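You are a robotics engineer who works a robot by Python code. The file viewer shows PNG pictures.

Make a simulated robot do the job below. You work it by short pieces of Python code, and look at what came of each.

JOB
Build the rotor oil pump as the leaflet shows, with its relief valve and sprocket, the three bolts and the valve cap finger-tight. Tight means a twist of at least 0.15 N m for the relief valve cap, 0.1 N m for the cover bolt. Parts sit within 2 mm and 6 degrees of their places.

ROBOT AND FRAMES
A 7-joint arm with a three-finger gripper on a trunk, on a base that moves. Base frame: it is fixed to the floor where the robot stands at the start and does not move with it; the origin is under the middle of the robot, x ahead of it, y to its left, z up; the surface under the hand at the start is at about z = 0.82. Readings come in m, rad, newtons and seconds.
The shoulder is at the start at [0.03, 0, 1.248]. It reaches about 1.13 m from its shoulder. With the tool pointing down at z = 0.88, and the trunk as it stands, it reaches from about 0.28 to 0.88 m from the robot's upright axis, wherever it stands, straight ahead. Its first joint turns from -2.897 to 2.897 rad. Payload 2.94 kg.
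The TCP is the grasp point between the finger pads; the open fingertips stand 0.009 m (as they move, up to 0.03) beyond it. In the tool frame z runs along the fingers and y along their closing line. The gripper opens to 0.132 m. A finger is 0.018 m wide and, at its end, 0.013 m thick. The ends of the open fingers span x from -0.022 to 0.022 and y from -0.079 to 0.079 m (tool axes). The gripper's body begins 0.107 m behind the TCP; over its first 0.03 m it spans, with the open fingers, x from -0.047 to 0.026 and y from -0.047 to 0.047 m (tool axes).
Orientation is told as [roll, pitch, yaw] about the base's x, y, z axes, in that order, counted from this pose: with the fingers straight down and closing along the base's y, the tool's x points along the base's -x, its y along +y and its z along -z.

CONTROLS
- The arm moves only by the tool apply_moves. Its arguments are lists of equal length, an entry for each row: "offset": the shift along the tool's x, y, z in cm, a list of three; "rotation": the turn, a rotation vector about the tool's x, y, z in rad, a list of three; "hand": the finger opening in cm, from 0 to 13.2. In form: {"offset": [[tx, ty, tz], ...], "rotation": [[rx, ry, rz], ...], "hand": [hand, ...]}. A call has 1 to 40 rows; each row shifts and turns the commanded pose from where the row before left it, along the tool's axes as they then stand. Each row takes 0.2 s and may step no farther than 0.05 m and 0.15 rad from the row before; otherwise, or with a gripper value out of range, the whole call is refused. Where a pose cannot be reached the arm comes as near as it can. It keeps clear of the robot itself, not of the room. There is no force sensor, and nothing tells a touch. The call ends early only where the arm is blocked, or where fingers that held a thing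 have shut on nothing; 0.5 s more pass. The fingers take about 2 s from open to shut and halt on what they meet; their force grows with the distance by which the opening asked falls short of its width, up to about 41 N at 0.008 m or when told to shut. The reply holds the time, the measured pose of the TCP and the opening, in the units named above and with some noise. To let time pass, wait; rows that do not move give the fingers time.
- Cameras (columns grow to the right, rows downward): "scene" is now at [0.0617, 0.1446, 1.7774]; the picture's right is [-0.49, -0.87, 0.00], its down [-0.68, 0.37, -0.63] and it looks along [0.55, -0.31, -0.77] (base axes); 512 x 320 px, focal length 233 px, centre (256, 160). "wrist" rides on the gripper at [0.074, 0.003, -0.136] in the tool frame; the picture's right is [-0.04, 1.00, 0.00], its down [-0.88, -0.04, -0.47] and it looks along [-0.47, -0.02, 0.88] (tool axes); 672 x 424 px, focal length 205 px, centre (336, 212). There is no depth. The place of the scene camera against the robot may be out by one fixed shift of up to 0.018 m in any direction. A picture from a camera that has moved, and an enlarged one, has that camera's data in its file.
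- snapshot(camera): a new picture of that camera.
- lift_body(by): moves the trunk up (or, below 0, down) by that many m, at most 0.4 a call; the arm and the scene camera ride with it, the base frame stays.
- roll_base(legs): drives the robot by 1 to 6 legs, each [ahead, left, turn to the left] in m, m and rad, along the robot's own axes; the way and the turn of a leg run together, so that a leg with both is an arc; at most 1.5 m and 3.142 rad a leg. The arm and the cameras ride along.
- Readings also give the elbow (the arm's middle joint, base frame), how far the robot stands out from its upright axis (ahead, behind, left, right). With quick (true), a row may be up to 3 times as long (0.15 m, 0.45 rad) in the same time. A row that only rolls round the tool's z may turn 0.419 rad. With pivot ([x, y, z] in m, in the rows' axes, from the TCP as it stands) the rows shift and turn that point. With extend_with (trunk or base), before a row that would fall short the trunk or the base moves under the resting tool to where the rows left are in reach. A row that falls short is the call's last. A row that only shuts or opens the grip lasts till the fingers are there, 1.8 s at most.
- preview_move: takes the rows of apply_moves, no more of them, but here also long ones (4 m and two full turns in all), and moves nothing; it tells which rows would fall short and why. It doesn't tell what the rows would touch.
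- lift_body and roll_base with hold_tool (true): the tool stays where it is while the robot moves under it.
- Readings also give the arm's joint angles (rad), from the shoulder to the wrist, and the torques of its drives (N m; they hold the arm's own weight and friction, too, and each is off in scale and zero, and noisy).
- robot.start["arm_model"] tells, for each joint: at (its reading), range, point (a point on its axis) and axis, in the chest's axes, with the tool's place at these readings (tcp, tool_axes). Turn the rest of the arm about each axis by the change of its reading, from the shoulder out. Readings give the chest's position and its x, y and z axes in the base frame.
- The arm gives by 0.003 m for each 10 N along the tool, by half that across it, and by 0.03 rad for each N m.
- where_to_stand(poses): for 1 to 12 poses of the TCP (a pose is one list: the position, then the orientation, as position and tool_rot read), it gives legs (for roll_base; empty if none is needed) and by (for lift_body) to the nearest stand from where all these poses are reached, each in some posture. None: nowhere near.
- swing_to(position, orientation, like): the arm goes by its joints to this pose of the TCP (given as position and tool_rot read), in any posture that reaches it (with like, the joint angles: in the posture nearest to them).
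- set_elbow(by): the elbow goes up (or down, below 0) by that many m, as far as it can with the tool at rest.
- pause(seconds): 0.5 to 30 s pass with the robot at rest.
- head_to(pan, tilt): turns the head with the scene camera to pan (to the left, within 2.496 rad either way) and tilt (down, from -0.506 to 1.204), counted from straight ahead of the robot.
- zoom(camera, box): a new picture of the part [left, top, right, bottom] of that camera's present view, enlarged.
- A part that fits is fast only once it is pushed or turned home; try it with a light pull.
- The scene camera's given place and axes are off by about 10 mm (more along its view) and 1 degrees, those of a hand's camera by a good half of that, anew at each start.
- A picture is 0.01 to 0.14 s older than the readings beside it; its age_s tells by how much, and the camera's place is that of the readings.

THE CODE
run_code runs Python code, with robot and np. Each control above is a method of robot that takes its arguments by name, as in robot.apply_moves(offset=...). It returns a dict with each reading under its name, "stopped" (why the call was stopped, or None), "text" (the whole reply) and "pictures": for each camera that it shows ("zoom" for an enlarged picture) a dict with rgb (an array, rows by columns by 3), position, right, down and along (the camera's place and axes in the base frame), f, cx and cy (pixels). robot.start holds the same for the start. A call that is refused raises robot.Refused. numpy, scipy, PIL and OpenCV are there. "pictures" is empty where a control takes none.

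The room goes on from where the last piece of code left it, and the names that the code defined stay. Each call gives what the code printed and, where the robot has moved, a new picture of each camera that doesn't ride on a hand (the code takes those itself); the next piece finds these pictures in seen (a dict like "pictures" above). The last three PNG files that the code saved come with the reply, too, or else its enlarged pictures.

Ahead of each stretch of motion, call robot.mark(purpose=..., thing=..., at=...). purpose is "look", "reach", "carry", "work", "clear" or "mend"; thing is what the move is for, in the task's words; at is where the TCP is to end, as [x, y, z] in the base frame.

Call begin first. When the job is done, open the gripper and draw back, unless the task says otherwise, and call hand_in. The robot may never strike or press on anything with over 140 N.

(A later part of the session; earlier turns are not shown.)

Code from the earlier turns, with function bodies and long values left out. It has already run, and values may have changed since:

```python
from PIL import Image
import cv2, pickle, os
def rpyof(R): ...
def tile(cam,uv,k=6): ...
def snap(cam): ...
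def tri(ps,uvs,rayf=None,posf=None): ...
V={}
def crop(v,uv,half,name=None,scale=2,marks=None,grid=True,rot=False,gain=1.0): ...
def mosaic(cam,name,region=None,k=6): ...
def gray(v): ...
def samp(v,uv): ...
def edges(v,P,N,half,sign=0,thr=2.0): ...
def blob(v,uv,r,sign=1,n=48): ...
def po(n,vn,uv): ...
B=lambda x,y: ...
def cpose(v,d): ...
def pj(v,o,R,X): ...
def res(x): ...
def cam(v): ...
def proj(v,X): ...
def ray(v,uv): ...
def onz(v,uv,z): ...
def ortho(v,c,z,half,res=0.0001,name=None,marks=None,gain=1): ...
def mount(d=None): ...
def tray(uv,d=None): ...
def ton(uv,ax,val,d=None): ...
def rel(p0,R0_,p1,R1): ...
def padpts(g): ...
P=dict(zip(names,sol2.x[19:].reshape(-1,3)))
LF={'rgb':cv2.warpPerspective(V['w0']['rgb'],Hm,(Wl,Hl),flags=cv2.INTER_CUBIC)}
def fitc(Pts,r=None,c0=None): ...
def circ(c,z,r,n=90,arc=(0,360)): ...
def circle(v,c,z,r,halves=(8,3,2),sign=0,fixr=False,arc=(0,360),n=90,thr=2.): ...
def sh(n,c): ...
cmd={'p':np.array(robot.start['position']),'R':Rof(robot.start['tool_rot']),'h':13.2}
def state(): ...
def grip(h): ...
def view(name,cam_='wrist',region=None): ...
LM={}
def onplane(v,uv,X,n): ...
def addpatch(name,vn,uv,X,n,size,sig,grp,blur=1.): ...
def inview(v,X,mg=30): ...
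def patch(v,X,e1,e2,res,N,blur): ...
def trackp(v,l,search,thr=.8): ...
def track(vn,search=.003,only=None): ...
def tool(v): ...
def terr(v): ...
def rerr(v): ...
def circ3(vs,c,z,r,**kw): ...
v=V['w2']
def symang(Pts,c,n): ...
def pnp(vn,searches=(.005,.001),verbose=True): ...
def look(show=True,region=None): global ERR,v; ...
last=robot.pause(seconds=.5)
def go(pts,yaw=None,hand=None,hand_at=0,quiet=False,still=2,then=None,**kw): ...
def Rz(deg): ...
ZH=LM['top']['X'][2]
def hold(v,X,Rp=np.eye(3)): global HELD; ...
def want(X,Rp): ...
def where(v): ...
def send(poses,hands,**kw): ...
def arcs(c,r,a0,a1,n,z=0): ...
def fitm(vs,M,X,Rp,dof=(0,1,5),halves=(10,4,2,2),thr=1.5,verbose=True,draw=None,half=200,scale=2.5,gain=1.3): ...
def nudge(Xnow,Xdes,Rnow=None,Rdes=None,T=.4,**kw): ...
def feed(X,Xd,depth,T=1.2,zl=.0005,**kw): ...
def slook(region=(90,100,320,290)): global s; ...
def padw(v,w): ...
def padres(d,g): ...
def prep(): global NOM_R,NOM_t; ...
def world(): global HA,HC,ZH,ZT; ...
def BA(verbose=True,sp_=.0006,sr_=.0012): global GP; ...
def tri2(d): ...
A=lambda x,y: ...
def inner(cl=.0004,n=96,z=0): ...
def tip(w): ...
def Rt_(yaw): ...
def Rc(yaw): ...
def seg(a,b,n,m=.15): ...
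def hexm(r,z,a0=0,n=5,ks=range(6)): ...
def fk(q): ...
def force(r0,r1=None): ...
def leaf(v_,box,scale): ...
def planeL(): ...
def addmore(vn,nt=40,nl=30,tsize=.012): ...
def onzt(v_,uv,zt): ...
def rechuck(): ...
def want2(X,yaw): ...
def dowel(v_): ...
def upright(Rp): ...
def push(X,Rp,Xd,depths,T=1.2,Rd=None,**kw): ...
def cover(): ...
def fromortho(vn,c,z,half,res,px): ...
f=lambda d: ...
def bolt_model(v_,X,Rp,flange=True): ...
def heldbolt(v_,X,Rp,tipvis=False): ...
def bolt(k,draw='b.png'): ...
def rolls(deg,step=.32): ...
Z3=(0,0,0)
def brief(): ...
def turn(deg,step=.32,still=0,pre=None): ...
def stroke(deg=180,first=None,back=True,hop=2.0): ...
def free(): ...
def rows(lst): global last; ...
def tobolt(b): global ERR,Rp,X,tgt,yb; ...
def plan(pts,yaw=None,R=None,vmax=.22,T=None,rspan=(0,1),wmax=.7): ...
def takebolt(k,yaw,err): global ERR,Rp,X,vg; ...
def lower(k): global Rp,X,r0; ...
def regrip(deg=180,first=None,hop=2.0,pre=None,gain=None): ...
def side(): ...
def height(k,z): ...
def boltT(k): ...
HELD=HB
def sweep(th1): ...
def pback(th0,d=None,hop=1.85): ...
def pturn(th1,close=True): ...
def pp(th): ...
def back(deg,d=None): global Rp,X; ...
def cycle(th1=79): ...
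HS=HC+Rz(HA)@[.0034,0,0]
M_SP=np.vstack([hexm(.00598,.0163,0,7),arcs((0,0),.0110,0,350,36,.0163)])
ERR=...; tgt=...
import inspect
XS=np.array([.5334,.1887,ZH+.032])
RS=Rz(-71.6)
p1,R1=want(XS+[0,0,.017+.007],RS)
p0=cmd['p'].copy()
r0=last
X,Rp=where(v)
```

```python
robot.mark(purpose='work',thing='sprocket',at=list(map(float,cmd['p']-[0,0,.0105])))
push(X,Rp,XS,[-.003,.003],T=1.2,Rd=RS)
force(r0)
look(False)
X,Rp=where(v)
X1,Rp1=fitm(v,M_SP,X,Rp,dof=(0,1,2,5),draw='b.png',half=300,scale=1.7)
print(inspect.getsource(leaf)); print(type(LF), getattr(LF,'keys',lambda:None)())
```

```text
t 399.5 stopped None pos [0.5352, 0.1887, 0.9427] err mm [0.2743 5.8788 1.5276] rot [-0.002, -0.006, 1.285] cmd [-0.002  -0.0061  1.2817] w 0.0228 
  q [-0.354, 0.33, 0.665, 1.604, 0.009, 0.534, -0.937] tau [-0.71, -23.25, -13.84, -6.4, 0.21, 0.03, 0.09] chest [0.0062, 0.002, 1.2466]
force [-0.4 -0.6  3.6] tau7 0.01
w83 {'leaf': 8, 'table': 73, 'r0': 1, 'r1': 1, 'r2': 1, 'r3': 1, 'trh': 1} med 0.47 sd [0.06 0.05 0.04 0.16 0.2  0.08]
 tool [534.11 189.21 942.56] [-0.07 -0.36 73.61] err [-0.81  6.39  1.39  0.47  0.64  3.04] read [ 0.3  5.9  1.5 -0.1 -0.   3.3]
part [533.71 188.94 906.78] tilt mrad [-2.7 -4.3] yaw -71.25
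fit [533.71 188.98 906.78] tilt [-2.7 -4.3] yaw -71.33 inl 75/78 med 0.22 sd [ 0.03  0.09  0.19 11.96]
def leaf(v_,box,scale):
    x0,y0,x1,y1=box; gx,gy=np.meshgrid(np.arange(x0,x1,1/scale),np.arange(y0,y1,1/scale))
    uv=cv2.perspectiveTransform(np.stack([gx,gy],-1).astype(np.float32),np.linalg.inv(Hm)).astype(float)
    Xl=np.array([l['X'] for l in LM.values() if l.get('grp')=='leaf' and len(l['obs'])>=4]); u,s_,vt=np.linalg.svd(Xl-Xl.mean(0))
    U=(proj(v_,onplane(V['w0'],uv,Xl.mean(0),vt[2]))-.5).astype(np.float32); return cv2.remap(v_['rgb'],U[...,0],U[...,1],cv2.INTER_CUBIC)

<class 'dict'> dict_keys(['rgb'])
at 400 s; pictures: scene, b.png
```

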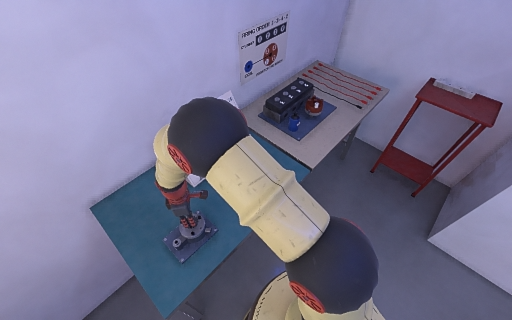

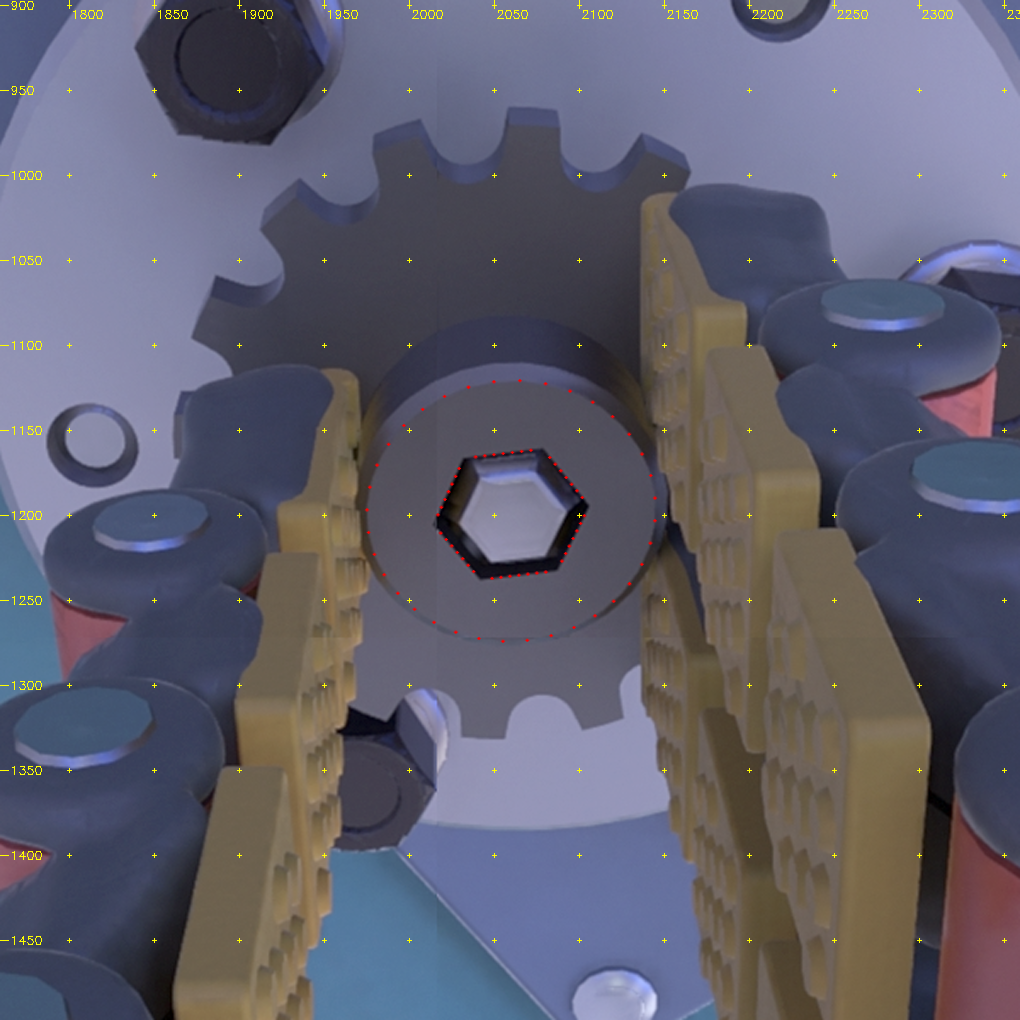

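```python
print(LF['rgb'].shape)
im=LF['rgb']; s=1500/im.shape[1]
Image.fromarray(cv2.resize(im,None,fx=s,fy=s,interpolation=cv2.INTER_AREA)).save('a.png')
print(list(V))
```

```text
(3000, 4190, 3)
['w0', 's0', 'w1', 'w2', 's2', 'w3', 'w4', 'w5', 'w6', 'w7', 'w8', 'w9', 'w10', 'w11', 'w12', 's12', 'w13', 'w14', 'w15', 'w16', 'w17', 'w18', 'w19', 'w20', 'w21', 'w22', 'w23', 'w24', 'w25', 'w26', 'w27', 'w28', 'w29', 'w30', 'w31', 'w32', 'w33', 'w34', 'w35', 'w36', 'w37', 'w38', 'w39', 'w40', 'w41', 'w42', 'w43', 'w44', 'w45', 'w46', 'w47', 'w48', 'w49', 'w50', 'w51', 'w52', 'w53', 'w54', 'w55', 'w56', 'w57', 'w58', 'w59', 'w60', 'w61', 'w62', 'w63', 'w64', 'w65', 'w66', 'w67', 'w68', 'w69', 'w70', 'w71', 'w72', 'w73', 'w74', 'w75', 'w76', 'w77', 'w78', 'w79', 'w80', 'w81', 'w82', 'w83']
at 400 s; pictures: a.png
```

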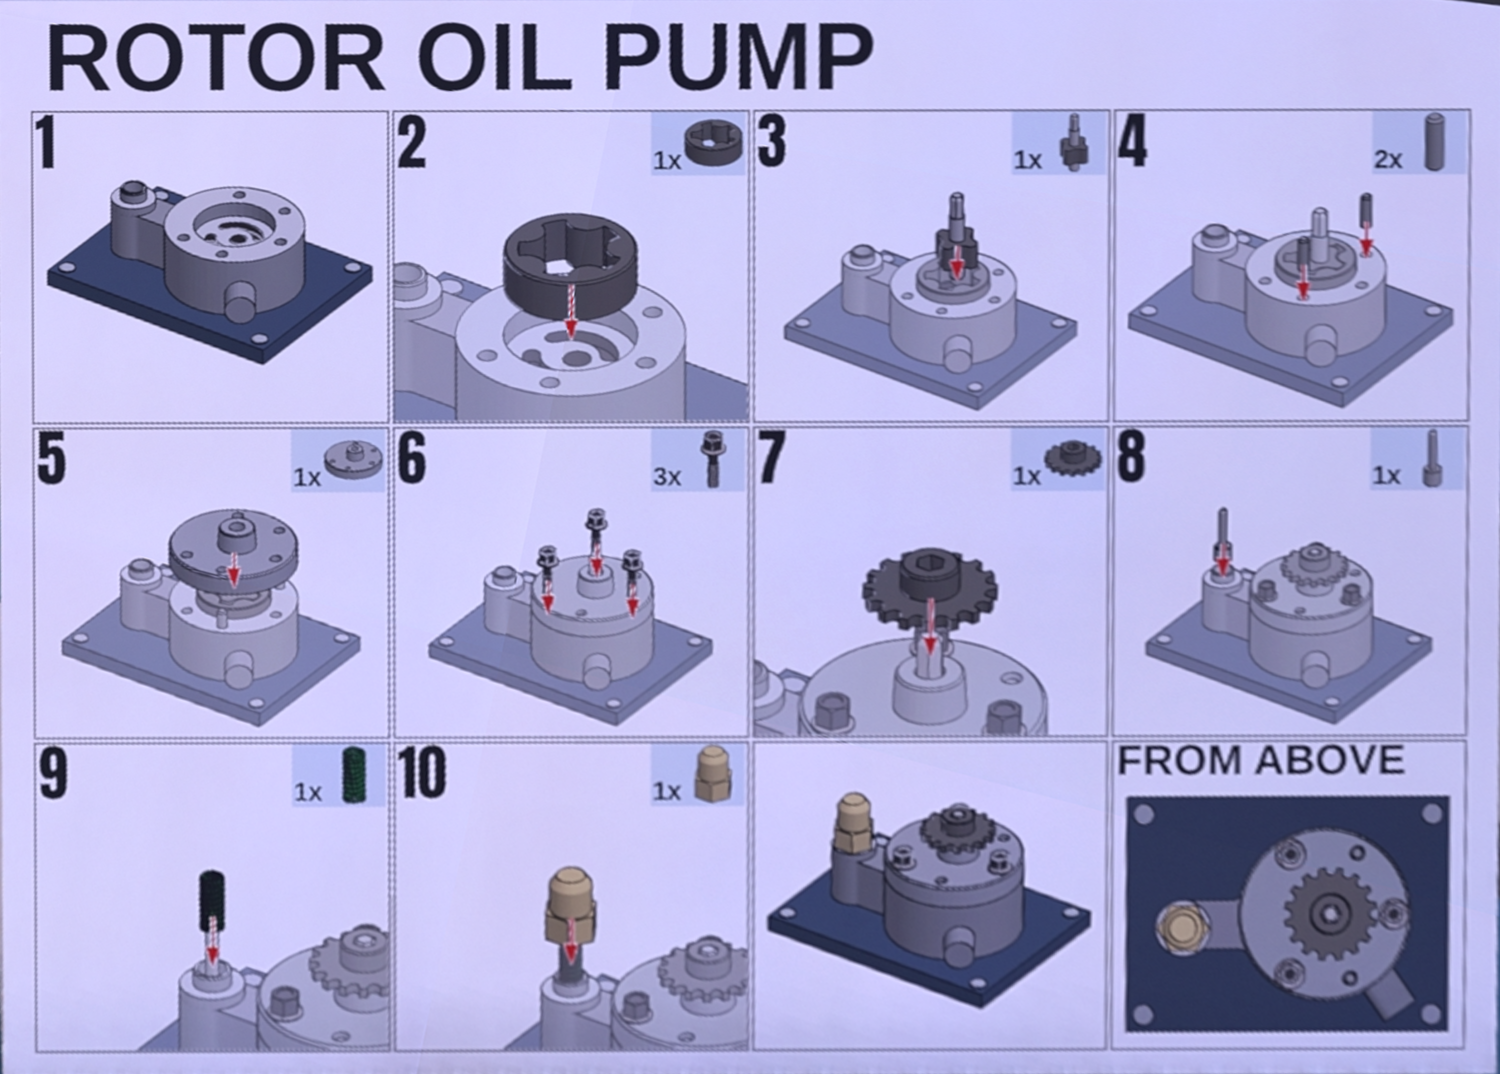

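```python
import types
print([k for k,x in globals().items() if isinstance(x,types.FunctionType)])
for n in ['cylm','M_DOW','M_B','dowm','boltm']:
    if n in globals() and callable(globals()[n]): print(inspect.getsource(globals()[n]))
print(P['plun'],P['spring'])
def best(Xp,k=8,first=0):
    L=[]
    for n,w in V.items():
        if w['cam']!='wrist' or int(n[1:])<first: continue
        u=proj(w,np.array(Xp)[None])[0]; c=cam(w)[0]
        if 150<u[0]<3900 and 150<u[1]<2200 and not(1450<u[0]<2950 and u[1]>1000): L.append((np.linalg.norm(c-Xp),n,u.round(),np.round(c-Xp,3)))
    return sorted(L,key=lambda a:a[0])[:k]
for a in best(P['plun'],12): print(a)
print()
for a in best([.558,-.284,.84],12): print(a)
```

```text
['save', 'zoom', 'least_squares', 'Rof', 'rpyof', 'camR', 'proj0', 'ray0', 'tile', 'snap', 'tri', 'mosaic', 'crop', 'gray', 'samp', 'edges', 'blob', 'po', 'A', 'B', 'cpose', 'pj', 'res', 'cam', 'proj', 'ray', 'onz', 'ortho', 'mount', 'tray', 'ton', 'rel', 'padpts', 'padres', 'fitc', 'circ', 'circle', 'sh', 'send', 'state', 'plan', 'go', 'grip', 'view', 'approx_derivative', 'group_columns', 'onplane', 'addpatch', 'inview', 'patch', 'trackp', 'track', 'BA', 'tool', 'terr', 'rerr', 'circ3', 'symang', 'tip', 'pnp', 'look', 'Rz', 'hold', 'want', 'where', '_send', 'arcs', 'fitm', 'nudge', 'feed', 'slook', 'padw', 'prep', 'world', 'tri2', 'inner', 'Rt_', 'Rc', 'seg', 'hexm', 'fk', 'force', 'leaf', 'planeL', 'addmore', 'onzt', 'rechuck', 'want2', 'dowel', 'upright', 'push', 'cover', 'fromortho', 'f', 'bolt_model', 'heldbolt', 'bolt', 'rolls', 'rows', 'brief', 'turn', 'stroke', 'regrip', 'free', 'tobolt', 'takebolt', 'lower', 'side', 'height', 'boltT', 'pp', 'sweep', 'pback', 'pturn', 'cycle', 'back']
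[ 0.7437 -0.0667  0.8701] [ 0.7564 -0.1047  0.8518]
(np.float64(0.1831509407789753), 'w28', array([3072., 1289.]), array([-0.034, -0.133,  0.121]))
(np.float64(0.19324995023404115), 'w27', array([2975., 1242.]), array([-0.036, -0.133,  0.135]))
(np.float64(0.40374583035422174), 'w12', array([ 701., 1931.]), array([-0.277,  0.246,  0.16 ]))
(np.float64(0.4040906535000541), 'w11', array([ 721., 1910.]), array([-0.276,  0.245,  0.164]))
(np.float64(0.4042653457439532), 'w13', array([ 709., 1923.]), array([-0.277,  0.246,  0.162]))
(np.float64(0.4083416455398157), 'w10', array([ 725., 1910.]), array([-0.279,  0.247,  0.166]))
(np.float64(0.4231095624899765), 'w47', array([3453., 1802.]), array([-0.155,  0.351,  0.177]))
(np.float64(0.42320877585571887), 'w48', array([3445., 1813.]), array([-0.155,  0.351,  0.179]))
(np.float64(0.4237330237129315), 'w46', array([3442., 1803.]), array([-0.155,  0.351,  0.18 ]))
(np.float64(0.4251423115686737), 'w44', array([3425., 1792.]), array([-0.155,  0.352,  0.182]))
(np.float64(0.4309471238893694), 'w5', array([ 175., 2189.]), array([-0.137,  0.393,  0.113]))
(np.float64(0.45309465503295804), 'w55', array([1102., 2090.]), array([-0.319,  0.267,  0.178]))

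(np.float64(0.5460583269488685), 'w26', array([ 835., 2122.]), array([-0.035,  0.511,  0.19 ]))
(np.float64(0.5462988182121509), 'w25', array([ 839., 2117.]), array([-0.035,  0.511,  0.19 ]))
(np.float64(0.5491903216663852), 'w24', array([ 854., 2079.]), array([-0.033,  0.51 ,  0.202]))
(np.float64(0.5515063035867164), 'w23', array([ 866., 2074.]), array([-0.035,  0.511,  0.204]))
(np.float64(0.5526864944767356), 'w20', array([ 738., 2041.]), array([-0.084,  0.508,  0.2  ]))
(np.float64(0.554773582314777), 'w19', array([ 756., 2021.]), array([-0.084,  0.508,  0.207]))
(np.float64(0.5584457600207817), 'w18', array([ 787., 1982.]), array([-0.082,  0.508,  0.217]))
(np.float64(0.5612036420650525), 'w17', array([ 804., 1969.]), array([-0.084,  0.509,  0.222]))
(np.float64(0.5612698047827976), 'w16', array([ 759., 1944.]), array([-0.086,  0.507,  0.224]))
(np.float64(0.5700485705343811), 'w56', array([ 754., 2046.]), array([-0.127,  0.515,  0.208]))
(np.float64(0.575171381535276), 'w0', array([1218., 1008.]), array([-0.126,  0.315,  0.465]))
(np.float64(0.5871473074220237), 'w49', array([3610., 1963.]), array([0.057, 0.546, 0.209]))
at 400 s; pictures: none, as the robot has not moved
```

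```python
ims=[]
for n in ['w14','w21','w27','w57','w58']:
    w=V[n]; u=proj(w,(P['plun']*.5+P['spring']*.5-[0,0,.01])[None])[0]; print(n,u,cam(w)[0]-P['plun'])
    ims.append(crop(w,u,230,None,1.3,gain=1.3))
Image.fromarray(np.vstack([np.hstack(ims[:3]),np.hstack(ims[3:]+[ims[0]*0])])).save('a.png')
ims=[]
for n in ['w0','w1','w14','w21','w27','w57','w26','w49']:
    w=V[n]; u=proj(w,np.array([[.558,-.284,.84]]))[0]; print(n,u)
    ims.append(crop(w,u,140,None,1.5,gain=1.3))
Image.fromarray(np.vstack([np.hstack(ims[:4]),np.hstack(ims[4:])])).save('b.png')
```

```text
w14 [1688.747  1196.5065] [-0.0846  0.0439  0.1785]
w21 [2487.649  1095.2304] [-0.0362 -0.0913  0.1312]
w27 [2732.3471 1184.2564] [-0.0359 -0.1331  0.1354]
w57 [2596.6525 1404.6801] [-0.0788 -0.1402  0.1435]
w58 [2596.5067 1419.4022] [-0.0792 -0.139   0.1399]
w0 [1218.4415 1008.4416]
w1 [ 371.5642 1099.7601]
w14 [-308.7047 -295.2277]
w21 [   51.1646 -3693.3948]
w27 [ 1245.0795 -3063.0329]
w57 [ 1403.7413 -1306.7461]
w26 [ 835.1753 2121.5989]
w49 [3609.9337 1963.4652]
at 400 s; pictures: a.png, b.png
```

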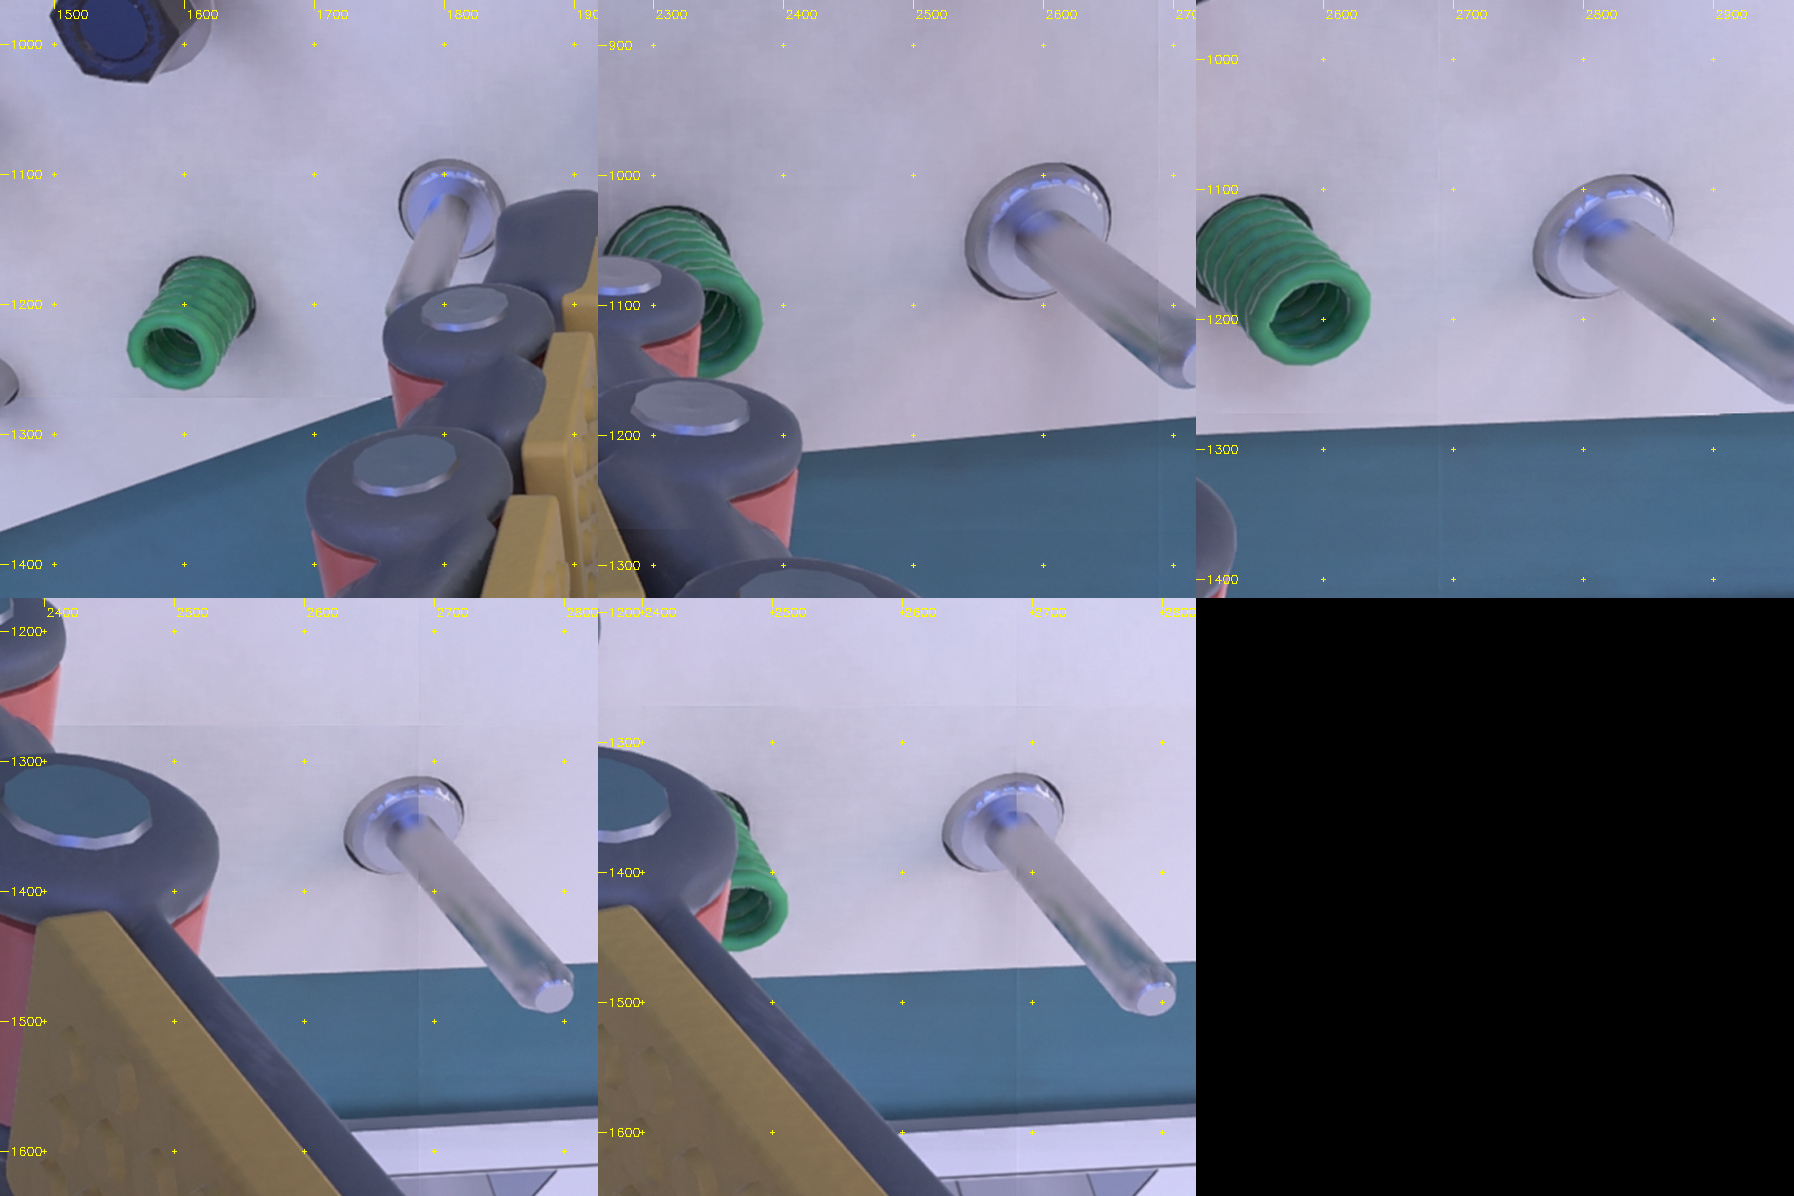

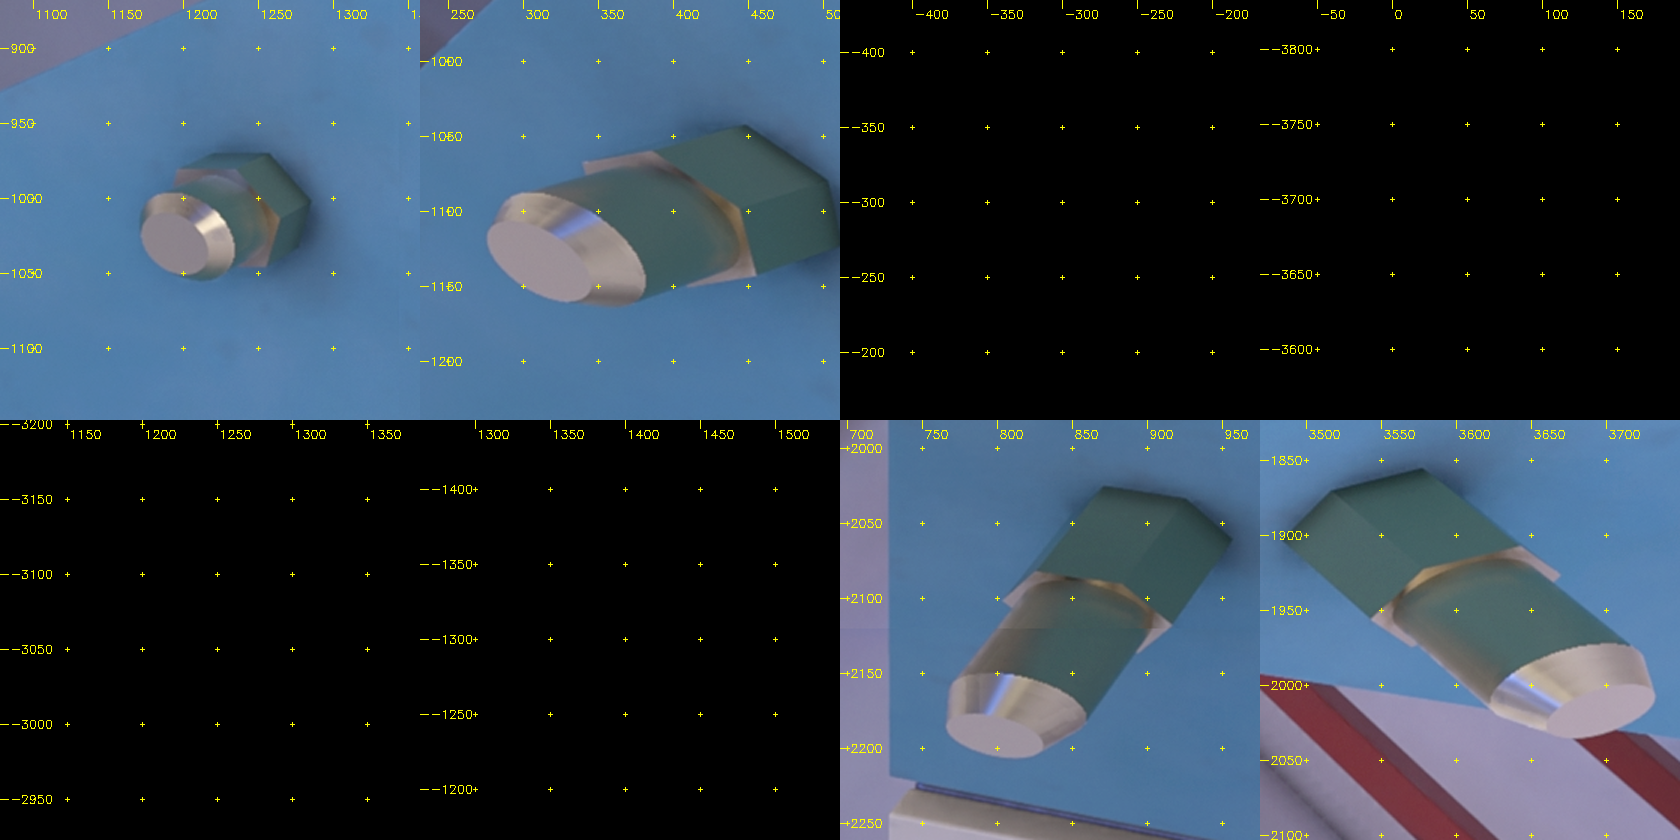

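```python
print(tri2({'w0':(1194.5,1026),'w1':(311,1133),'w26':(798.5,2191),'w49':(3696,2017)}))
ims=[]
for n in ['w21','w27','w57']:
    w=V[n]; u=proj(w,(P['plun']-[0,0,.017])[None])[0]
    Xp=P['plun']+[.0007,.0003,.0005]
    M=np.vstack([arcs((0,0),.002,0,360,12,0),arcs((0,0),.003,0,360,16,-.015),arcs((0,0),.003,0,360,16,-.033),arcs((0,0),.00675,0,360,24,-.0345)])
    ims.append(crop(w,u,160,None,2,proj(w,Xp+M[:,:3]),gain=1.))
Image.fromarray(np.hstack(ims)).save('a.png')
```

```text
(array([ 0.5612, -0.2851,  0.8558]), [np.float64(0.0011919390180454052), np.float64(0.00036490877176532905), np.float64(0.00034832160678703486), np.float64(0.00048408016436169587)])
at 400 s; pictures: a.png
```

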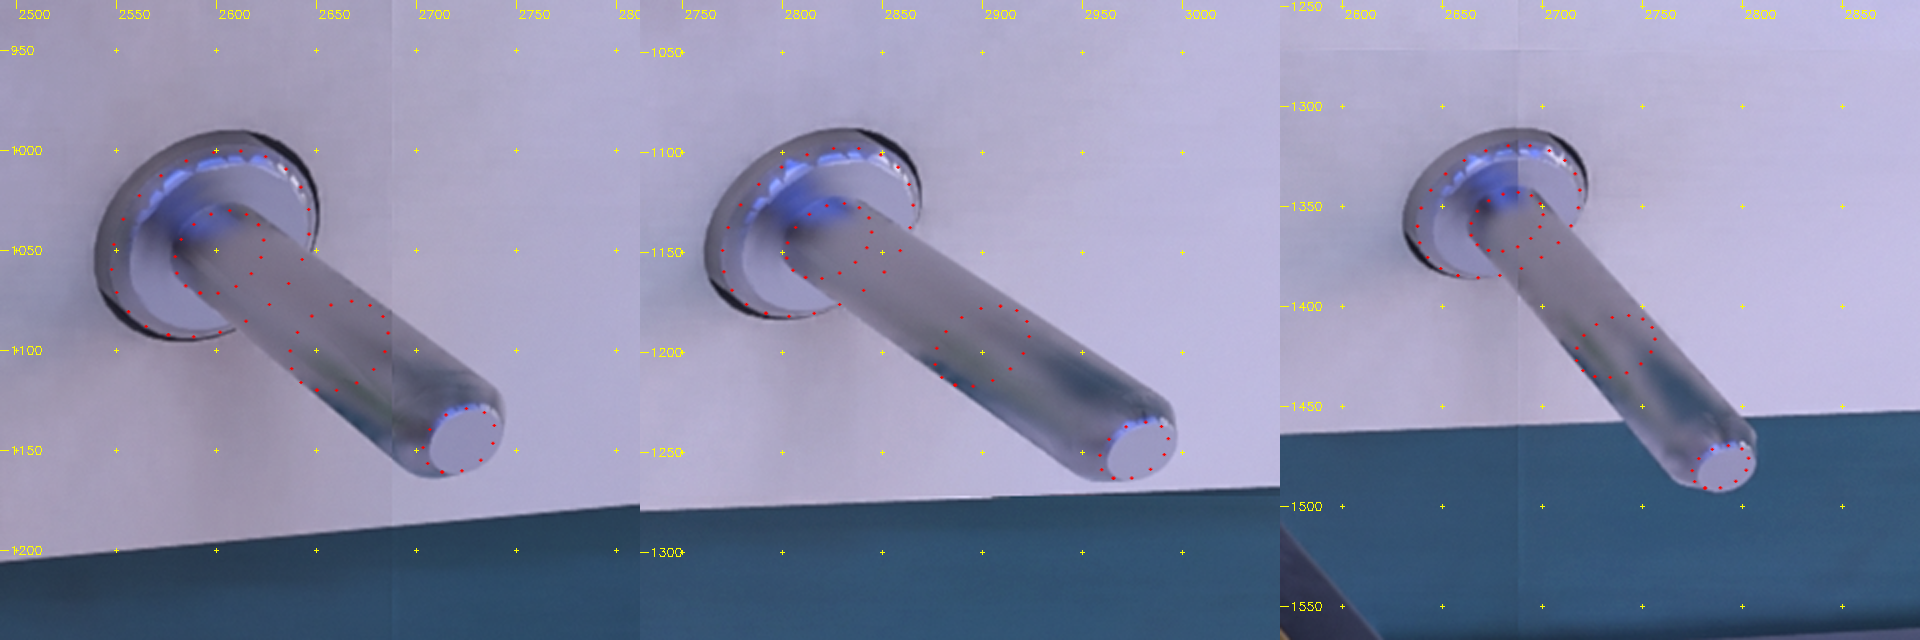

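```python
def sil(v_,X,Rp,r,z0,z1,n=10):
    c=Rp.T@(cam(v_)[0]-X); a=np.arctan2(c[1],c[0]); b=np.arccos(r/np.hypot(*c[:2]))
    return np.vstack([seg([r*np.cos(a+s*b),r*np.sin(a+s*b),z0],[r*np.cos(a+s*b),r*np.sin(a+s*b),z1],n,0) for s in(1,-1)]),np.degrees(a)
vs=[V[n] for n in ['w21','w27','w28','w57','w58']]
Xt,rt=circ3(vs,Xp,.871,.002,halves=(3,2,2),thr=1)
for r in (.0033,.0034,.0035,.0036):
    def plm(v_,X,Rp):
        S,a=sil(v_,X,Rp,r,-.027,-.005); return np.vstack([S,arcs((0,0),.002,0,360,16,0)])
    print(r); XP,RP=fitm(vs,plm,[.7445,-.0664,.871],np.eye(3),dof=(0,1,2,3,4),halves=(4,2,2))
for zz in(-.0335,-.034,-.0345):
    print(zz,[(np.round(k['c'][:2]*1000,2),round(k['r']*2000,2)) for k in [circle(w,XP,XP[2]+zz,.006,halves=(3,2),thr=1) for w in [V['w14']]+vs[:4:2]]])
print(LM['valve']['X'],LM['tower']['X'])
Xs,rs=circ3([V['w14'],V['w27'],V['w28']],[.757,-.1044],.8523,.0045,halves=(4,2,2))
ims=[]
for n in ['w14','w27','w28']:
    w=V[n]; M=np.vstack([arcs((0,0),.0042,0,360,16,0),arcs((0,0),.0065,0,360,24,0),arcs((0,0),.0065,0,360,24,-.017)])
    ims.append(crop(w,proj(w,Xs-[0,0,.008]),100,None,3,proj(w,Xs+M[:,:3]),gain=1.2))
Image.fromarray(np.hstack(ims)).save('a.png')
Image.fromarray(np.hstack([leaf(V['w81'],(0,0,1,1),1)])).size
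im=LF['rgb']; k=4190/1500
Image.fromarray(im[int(740*k):int(1055*k),int(30*k):int(750*k)]).save('b.png')
```

```text
[744.07 -66.39 871.02] d [np.float64(4.25), np.float64(4.27), np.float64(4.2), np.float64(4.52), np.float64(4.57)] frac [np.float64(0.83), np.float64(0.68), np.float64(0.67), np.float64(0.66), np.float64(0.62)] miss [0.04 0.04 0.08 0.05 0.07]
0.0033
fit [744.17 -66.4  871.15] tilt [-11.  -29.9] yaw -0.01 inl 127/180 med 0.60 sd [0.03 0.07 0.07 5.09 2.19]
0.0034
fit [744.17 -66.47 871.22] tilt [-10.8  -6.9] yaw -0.00 inl 100/180 med 0.65 sd [0.04 0.08 0.08 6.49 2.85]
0.0035
fit [744.17 -66.47 871.21] tilt [-16.8  -7.1] yaw -0.01 inl 91/180 med 0.51 sd [0.04 0.08 0.08 6.94 3.31]
0.0036
fit [744.17 -66.46 871.2 ] tilt [-22.5  -8.7] yaw -0.01 inl 85/180 med 0.54 sd [0.04 0.08 0.08 7.19 3.33]
-0.0335 [(array([744.42, -66.63]), np.float64(13.05)), (array([744.19, -66.24]), np.float64(12.57)), (array([743.94, -66.74]), np.float64(12.14))]
-0.034 [(array([744.33, -66.78]), np.float64(12.79)), (array([744.17, -66.11]), np.float64(12.27)), (array([744.07, -66.33]), np.float64(12.14))]
-0.0345 [(array([744.33, -66.71]), np.float64(12.39)), (array([744.22, -66.03]), np.float64(12.11)), (array([744.18, -65.91]), np.float64(12.17))]
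[0.4991 0.2674 0.8811] [0.4991 0.2674 0.8731]
[ 756.69 -104.26  852.51] d [np.float64(7.79), np.float64(8.11), np.float64(8.17)] frac [np.float64(0.7), np.float64(0.58), np.float64(0.63)] miss [0.08 0.04 0.05]
at 400 s; pictures: a.png
```

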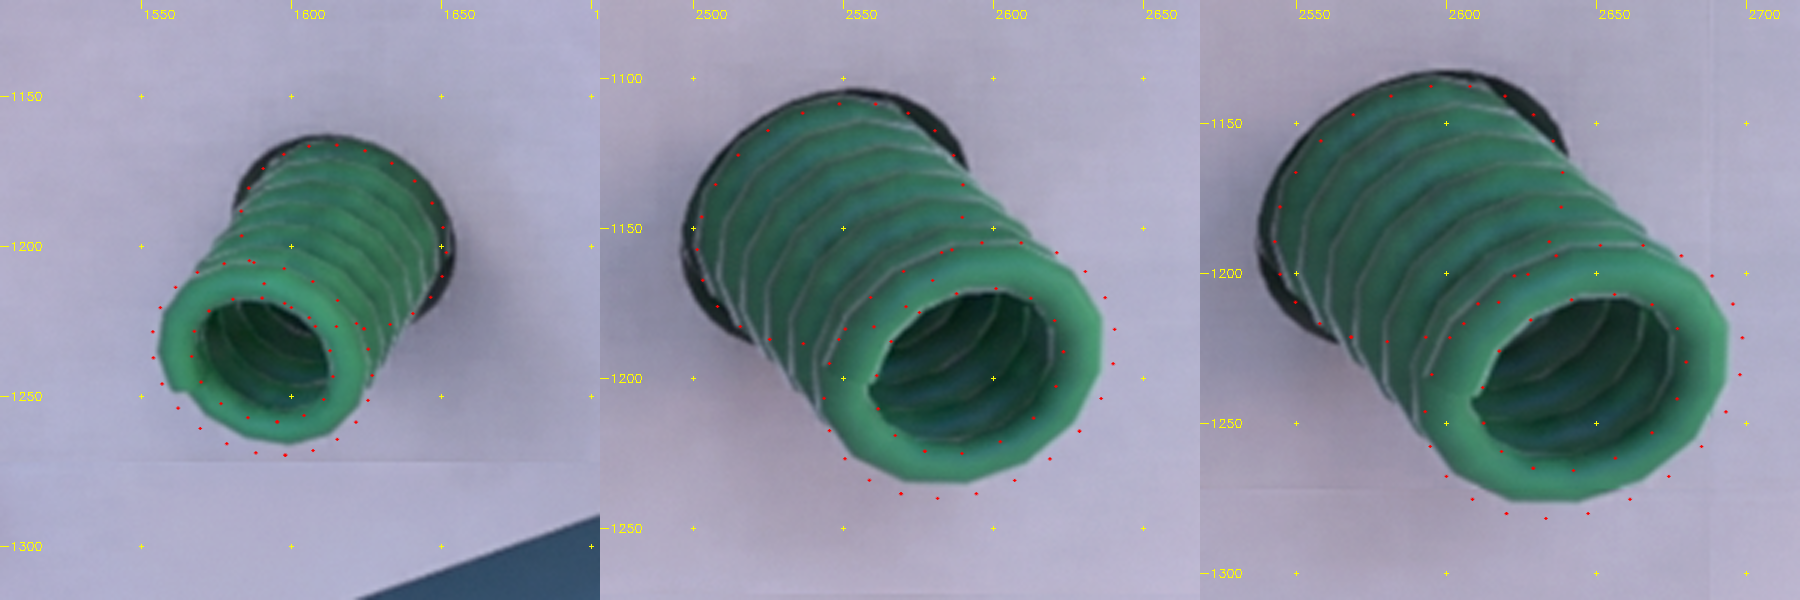

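```python
for n in ['w57','w58','w65','w66','w67','w68','w69','w70','w71','w72','w73']:
    print(n,np.round(tool(V[n])[0]*1000),np.round(terr(V[n]),1))
E0=terr(V['w82'])/1000; print(E0)
```

```text
w57 [ 731. -183.  889.] [ 1.8  2.1 -1.   0.1 -1.3  1.4]
w58 [ 730. -182.  885.] [1.7 4.3 0.  0.8 0.6 1.4]
w65 [550. 155. 927.] [-0.7  4.3 -1.5 -3.6  6.3 -3.4]
w66 [550. 155. 926.] [-1.5  4.7 -1.9 -2.5  5.8  0.5]
w67 [551. 155. 926.] [-1.7  5.9 -2.1 -3.4  2.9 -2.9]
w68 [551. 154. 925.] [-2.4  5.4 -2.  -3.2  4.6 -1.9]
w69 [551. 154. 926.] [-2.2  5.  -1.1 -3.8  3.6 -0.3]
w70 [553. 155. 926.] [-0.8  6.3 -1.3 -2.9  5.3  3.7]
w71 [551. 154. 925.] [-2.   5.3 -1.  -3.1  0.9  3.4]
w72 [552. 155. 925.] [-1.3  6.4 -1.1 -2.8  1.6 -9.1]
w73 [551. 154. 925.] [-2.   6.2 -1.2 -3.1  3.5 -2.9]
[-0.001   0.0063 -0.0013 -0.0039  0.0034 -0.0031]
at 400 s; pictures: none, as the robot has not moved
```

```python
XP=np.array([.74415,-.0664,.8711]); RP=np.eye(3)
def plm(v_,X,Rp):
    S,a=sil(v_,X,Rp,.00345,-.029,-.005); return np.vstack([S,arcs((0,0),.0021,0,360,16,0),arcs((0,0),.0061,a-120,a+120,20,-.034)])
robot.mark(purpose='clear',thing='sprocket',at=list(map(float,cmd['p']+[0,0,.03])))
rows([((0,0,.0025),0,0),(Z3,0,3.2)])
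p0=cmd['p'].copy()
tgt=XP-Rt_(18)@[.0064,0,0]+[0,0,-.016+tip(7)]
ERR=np.array([.002,.005,-.001,0,0,0.])
robot.mark(purpose='reach',thing='relief valve plunger',at=list(map(float,tgt)))
p1=tgt-ERR[:3]+[0,0,.008]
go([p0+[0,0,.06],p1+[0,0,.085],p1],yaw=18,hand=2.2,hand_at=.3,vmax=.22,rspan=(.08,.85))
look()
X,Rp=fitm(v,plm,XP,RP,dof=(0,1,2),draw='b.png',half=200,scale=2.5)
```

```text
t 404.2 stopped None pos [0.748, -0.0629, 0.8912] err mm [-0.2368  6.5223 -0.9332] rot [0.0, -0.001, 0.316] cmd [0.     0.     0.3142] w 0.0218 
  q [0.091, 0.822, 0.459, 1.066, 0.003, 0.787, -0.408] tau [-0.49, -35.29, -17.04, -9.4, 0.0, 0.12, 0.17] chest [0.0081, -0.0001, 1.247]
w84 {'leaf': 24, 'table': 35, 'tray': 4, 'trh': 1} med 0.39 sd [0.04 0.03 0.04 0.1  0.2  0.08]
 tool [748.76 -63.67 891.3 ] [ 0.03 -0.14 18.13] err [ 0.53  5.75 -0.83  1.21 -2.19  2.19] read [-0.2  6.5 -0.9  0.3 -1.   1.8]
fit [744.53 -66.1  870.67] tilt [0. 0.] yaw 0.00 inl 34/56 med 0.64 sd [0.21 0.07 0.55]
at 404 s; pictures: scene, a.png, b.png
```

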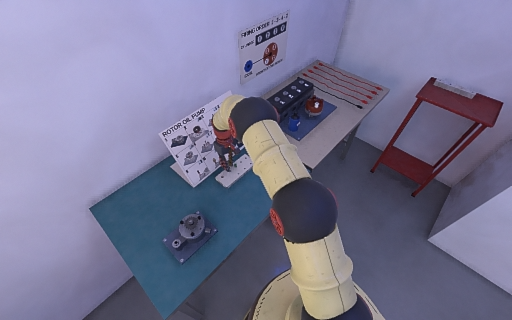

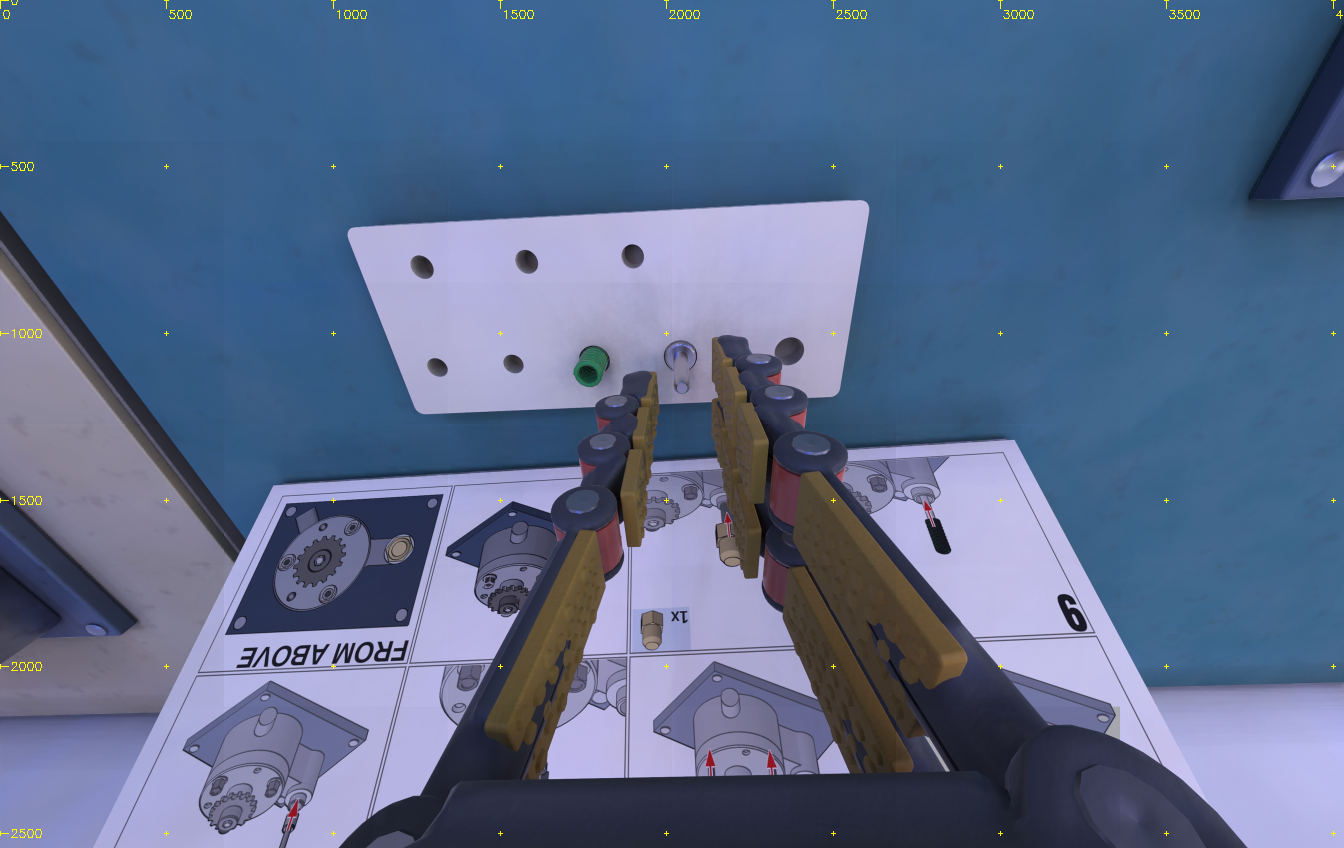

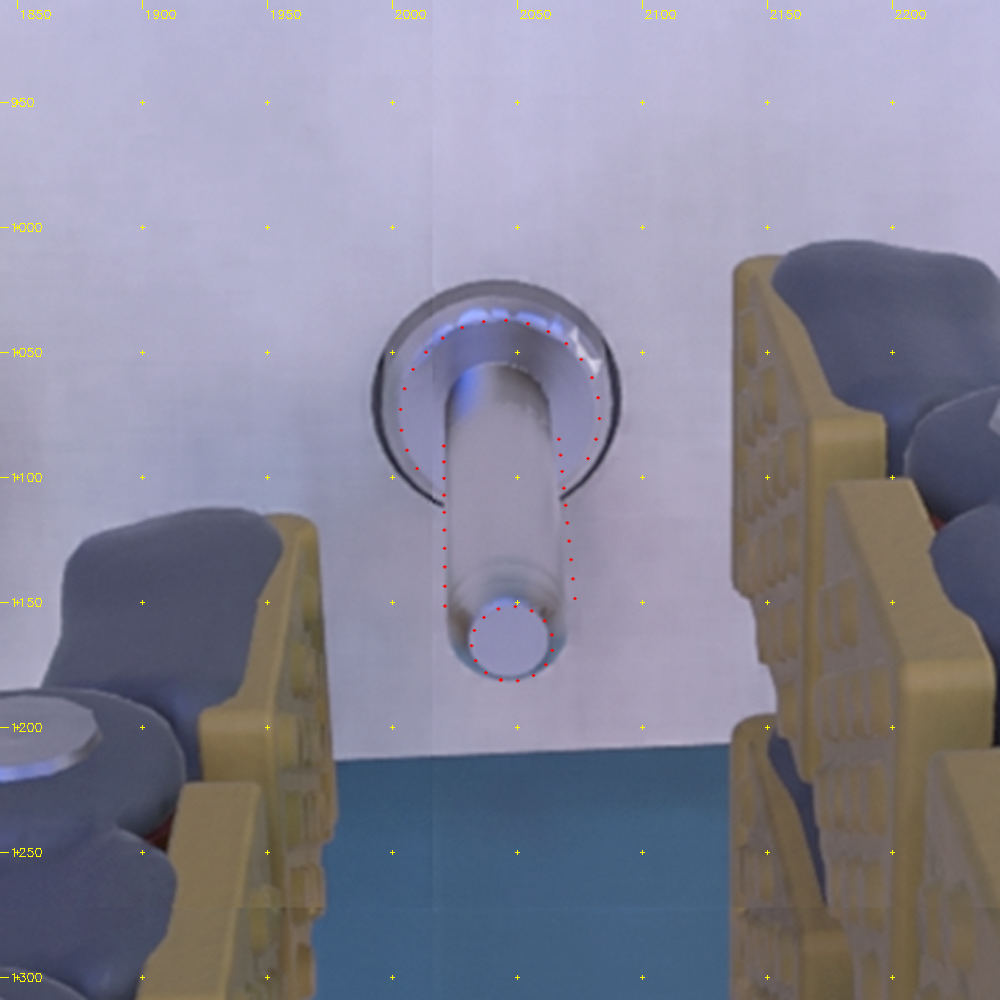

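```python
def plm(v_,X,Rp):
    S,a=sil(v_,X,Rp,.0032,-.031,-.005); return np.vstack([S,arcs((0,0),.0021,0,360,16,0),arcs((0,0),.0061,a-120,a+120,20,-.034)])
X,Rp=fitm([v,V['w21'],V['w27'],V['w57']],plm,XP,RP,dof=(0,1,2,3,4),halves=(4,2,2),thr=1)
X,Rp=fitm(v,plm,X,RP,dof=(0,1),halves=(4,2,2),thr=1); hold(v,X,Rp)
tgt=X-Rt_(18)@[.0064,0.0002,0]+[0,0,-.016+tip(7)]
print(tgt-tool(v)[0])
go(tgt-ERR[:3],T=.6,hand=1.6)
look(False)
X,Rp=fitm(v,plm,X,RP,dof=(0,1),halves=(4,2,2),thr=1); hold(v,X,Rp)
if abs(HELD[0][0]-.0064)<.0012 and abs(HELD[0][1])<.0016:
    grip(0); look(False)
    X,Rp=fitm(v,plm,X,RP,dof=(0,1,3,4),halves=(4,2,2),thr=1,draw='b.png',half=150,scale=3); hold(v,X,Rp)
```

```text
fit [744.07 -66.54 871.25] tilt [-5.6 -8.7] yaw -0.00 inl 161/224 med 0.42 sd [0.02 0.03 0.04 1.2  1.1 ]
fit [744.34 -66.35 871.25] tilt [0. 0.] yaw 0.00 inl 39/56 med 0.54 sd [0.03 0.03]
held at [ 5.09 -1.18 20.04] axis [   -2.5     0.5 -1000. ]
[ 0.0017 -0.0009 -0.008 ]
t 405.4 stopped None pos [0.7487, -0.0653, 0.8832] err mm [-1.263   5.0167 -0.9117] rot [0.0, -0.001, 0.316] cmd [0.     0.     0.3142] w 0.0161 
  q [0.093, 0.838, 0.459, 1.058, 0.002, 0.782, -0.41] tau [-0.37, -35.83, -16.64, -8.43, 0.07, 0.1, 0.13] chest [0.0083, -0.0002, 1.247]
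w85 {'leaf': 22, 'table': 30, 'tray': 4, 'trh': 1} med 0.33 sd [0.03 0.03 0.03 0.11 0.19 0.09]
 tool [750.23 -64.75 882.81] [ 0.04 -0.03 18.13] err [ 0.26  5.56 -1.3   0.78 -0.36  2.34] read [-1.3  5.  -0.9  0.3 -1.   1.8]
fit [744.33 -66.39 871.25] tilt [0. 0.] yaw 0.00 inl 37/56 med 0.52 sd [0.03 0.02]
held at [ 6.12  0.28 11.56] axis [   -0.6     0.6 -1000. ]
t 406.5 stopped None pos [0.7484, -0.0654, 0.8833] err mm [-1.563   4.9167 -0.8117] rot [0.0, 0.001, 0.316] cmd [0.     0.     0.3142] w 0.0066 
  q [0.093, 0.838, 0.457, 1.058, 0.002, 0.784, -0.41] tau [-0.15, -35.85, -17.25, -9.06, 0.11, 0.14, 0.12] chest [0.0083, -0.0002, 1.247]
w86 {'leaf': 23, 'table': 30, 'tray': 4, 'trh': 1} med 0.32 sd [0.03 0.03 0.03 0.1  0.19 0.08]
 tool [749.59 -64.86 882.87] [ 0.02  0.02 18.14] err [-0.38  5.45 -1.25  0.31  0.4   2.38] read [-1.6  4.9 -0.8 -0.3  1.   1.8]
fit [744.51 -66.96 871.25] tilt [  3.5 -18.3] yaw 0.00 inl 25/56 med 1.07 sd [0.04 0.05 2.15 2.14]
held at [ 5.47 -0.42 11.62] axis [   2.6  -18.1 -999.8]
at 407 s; pictures: scene, b.png
```

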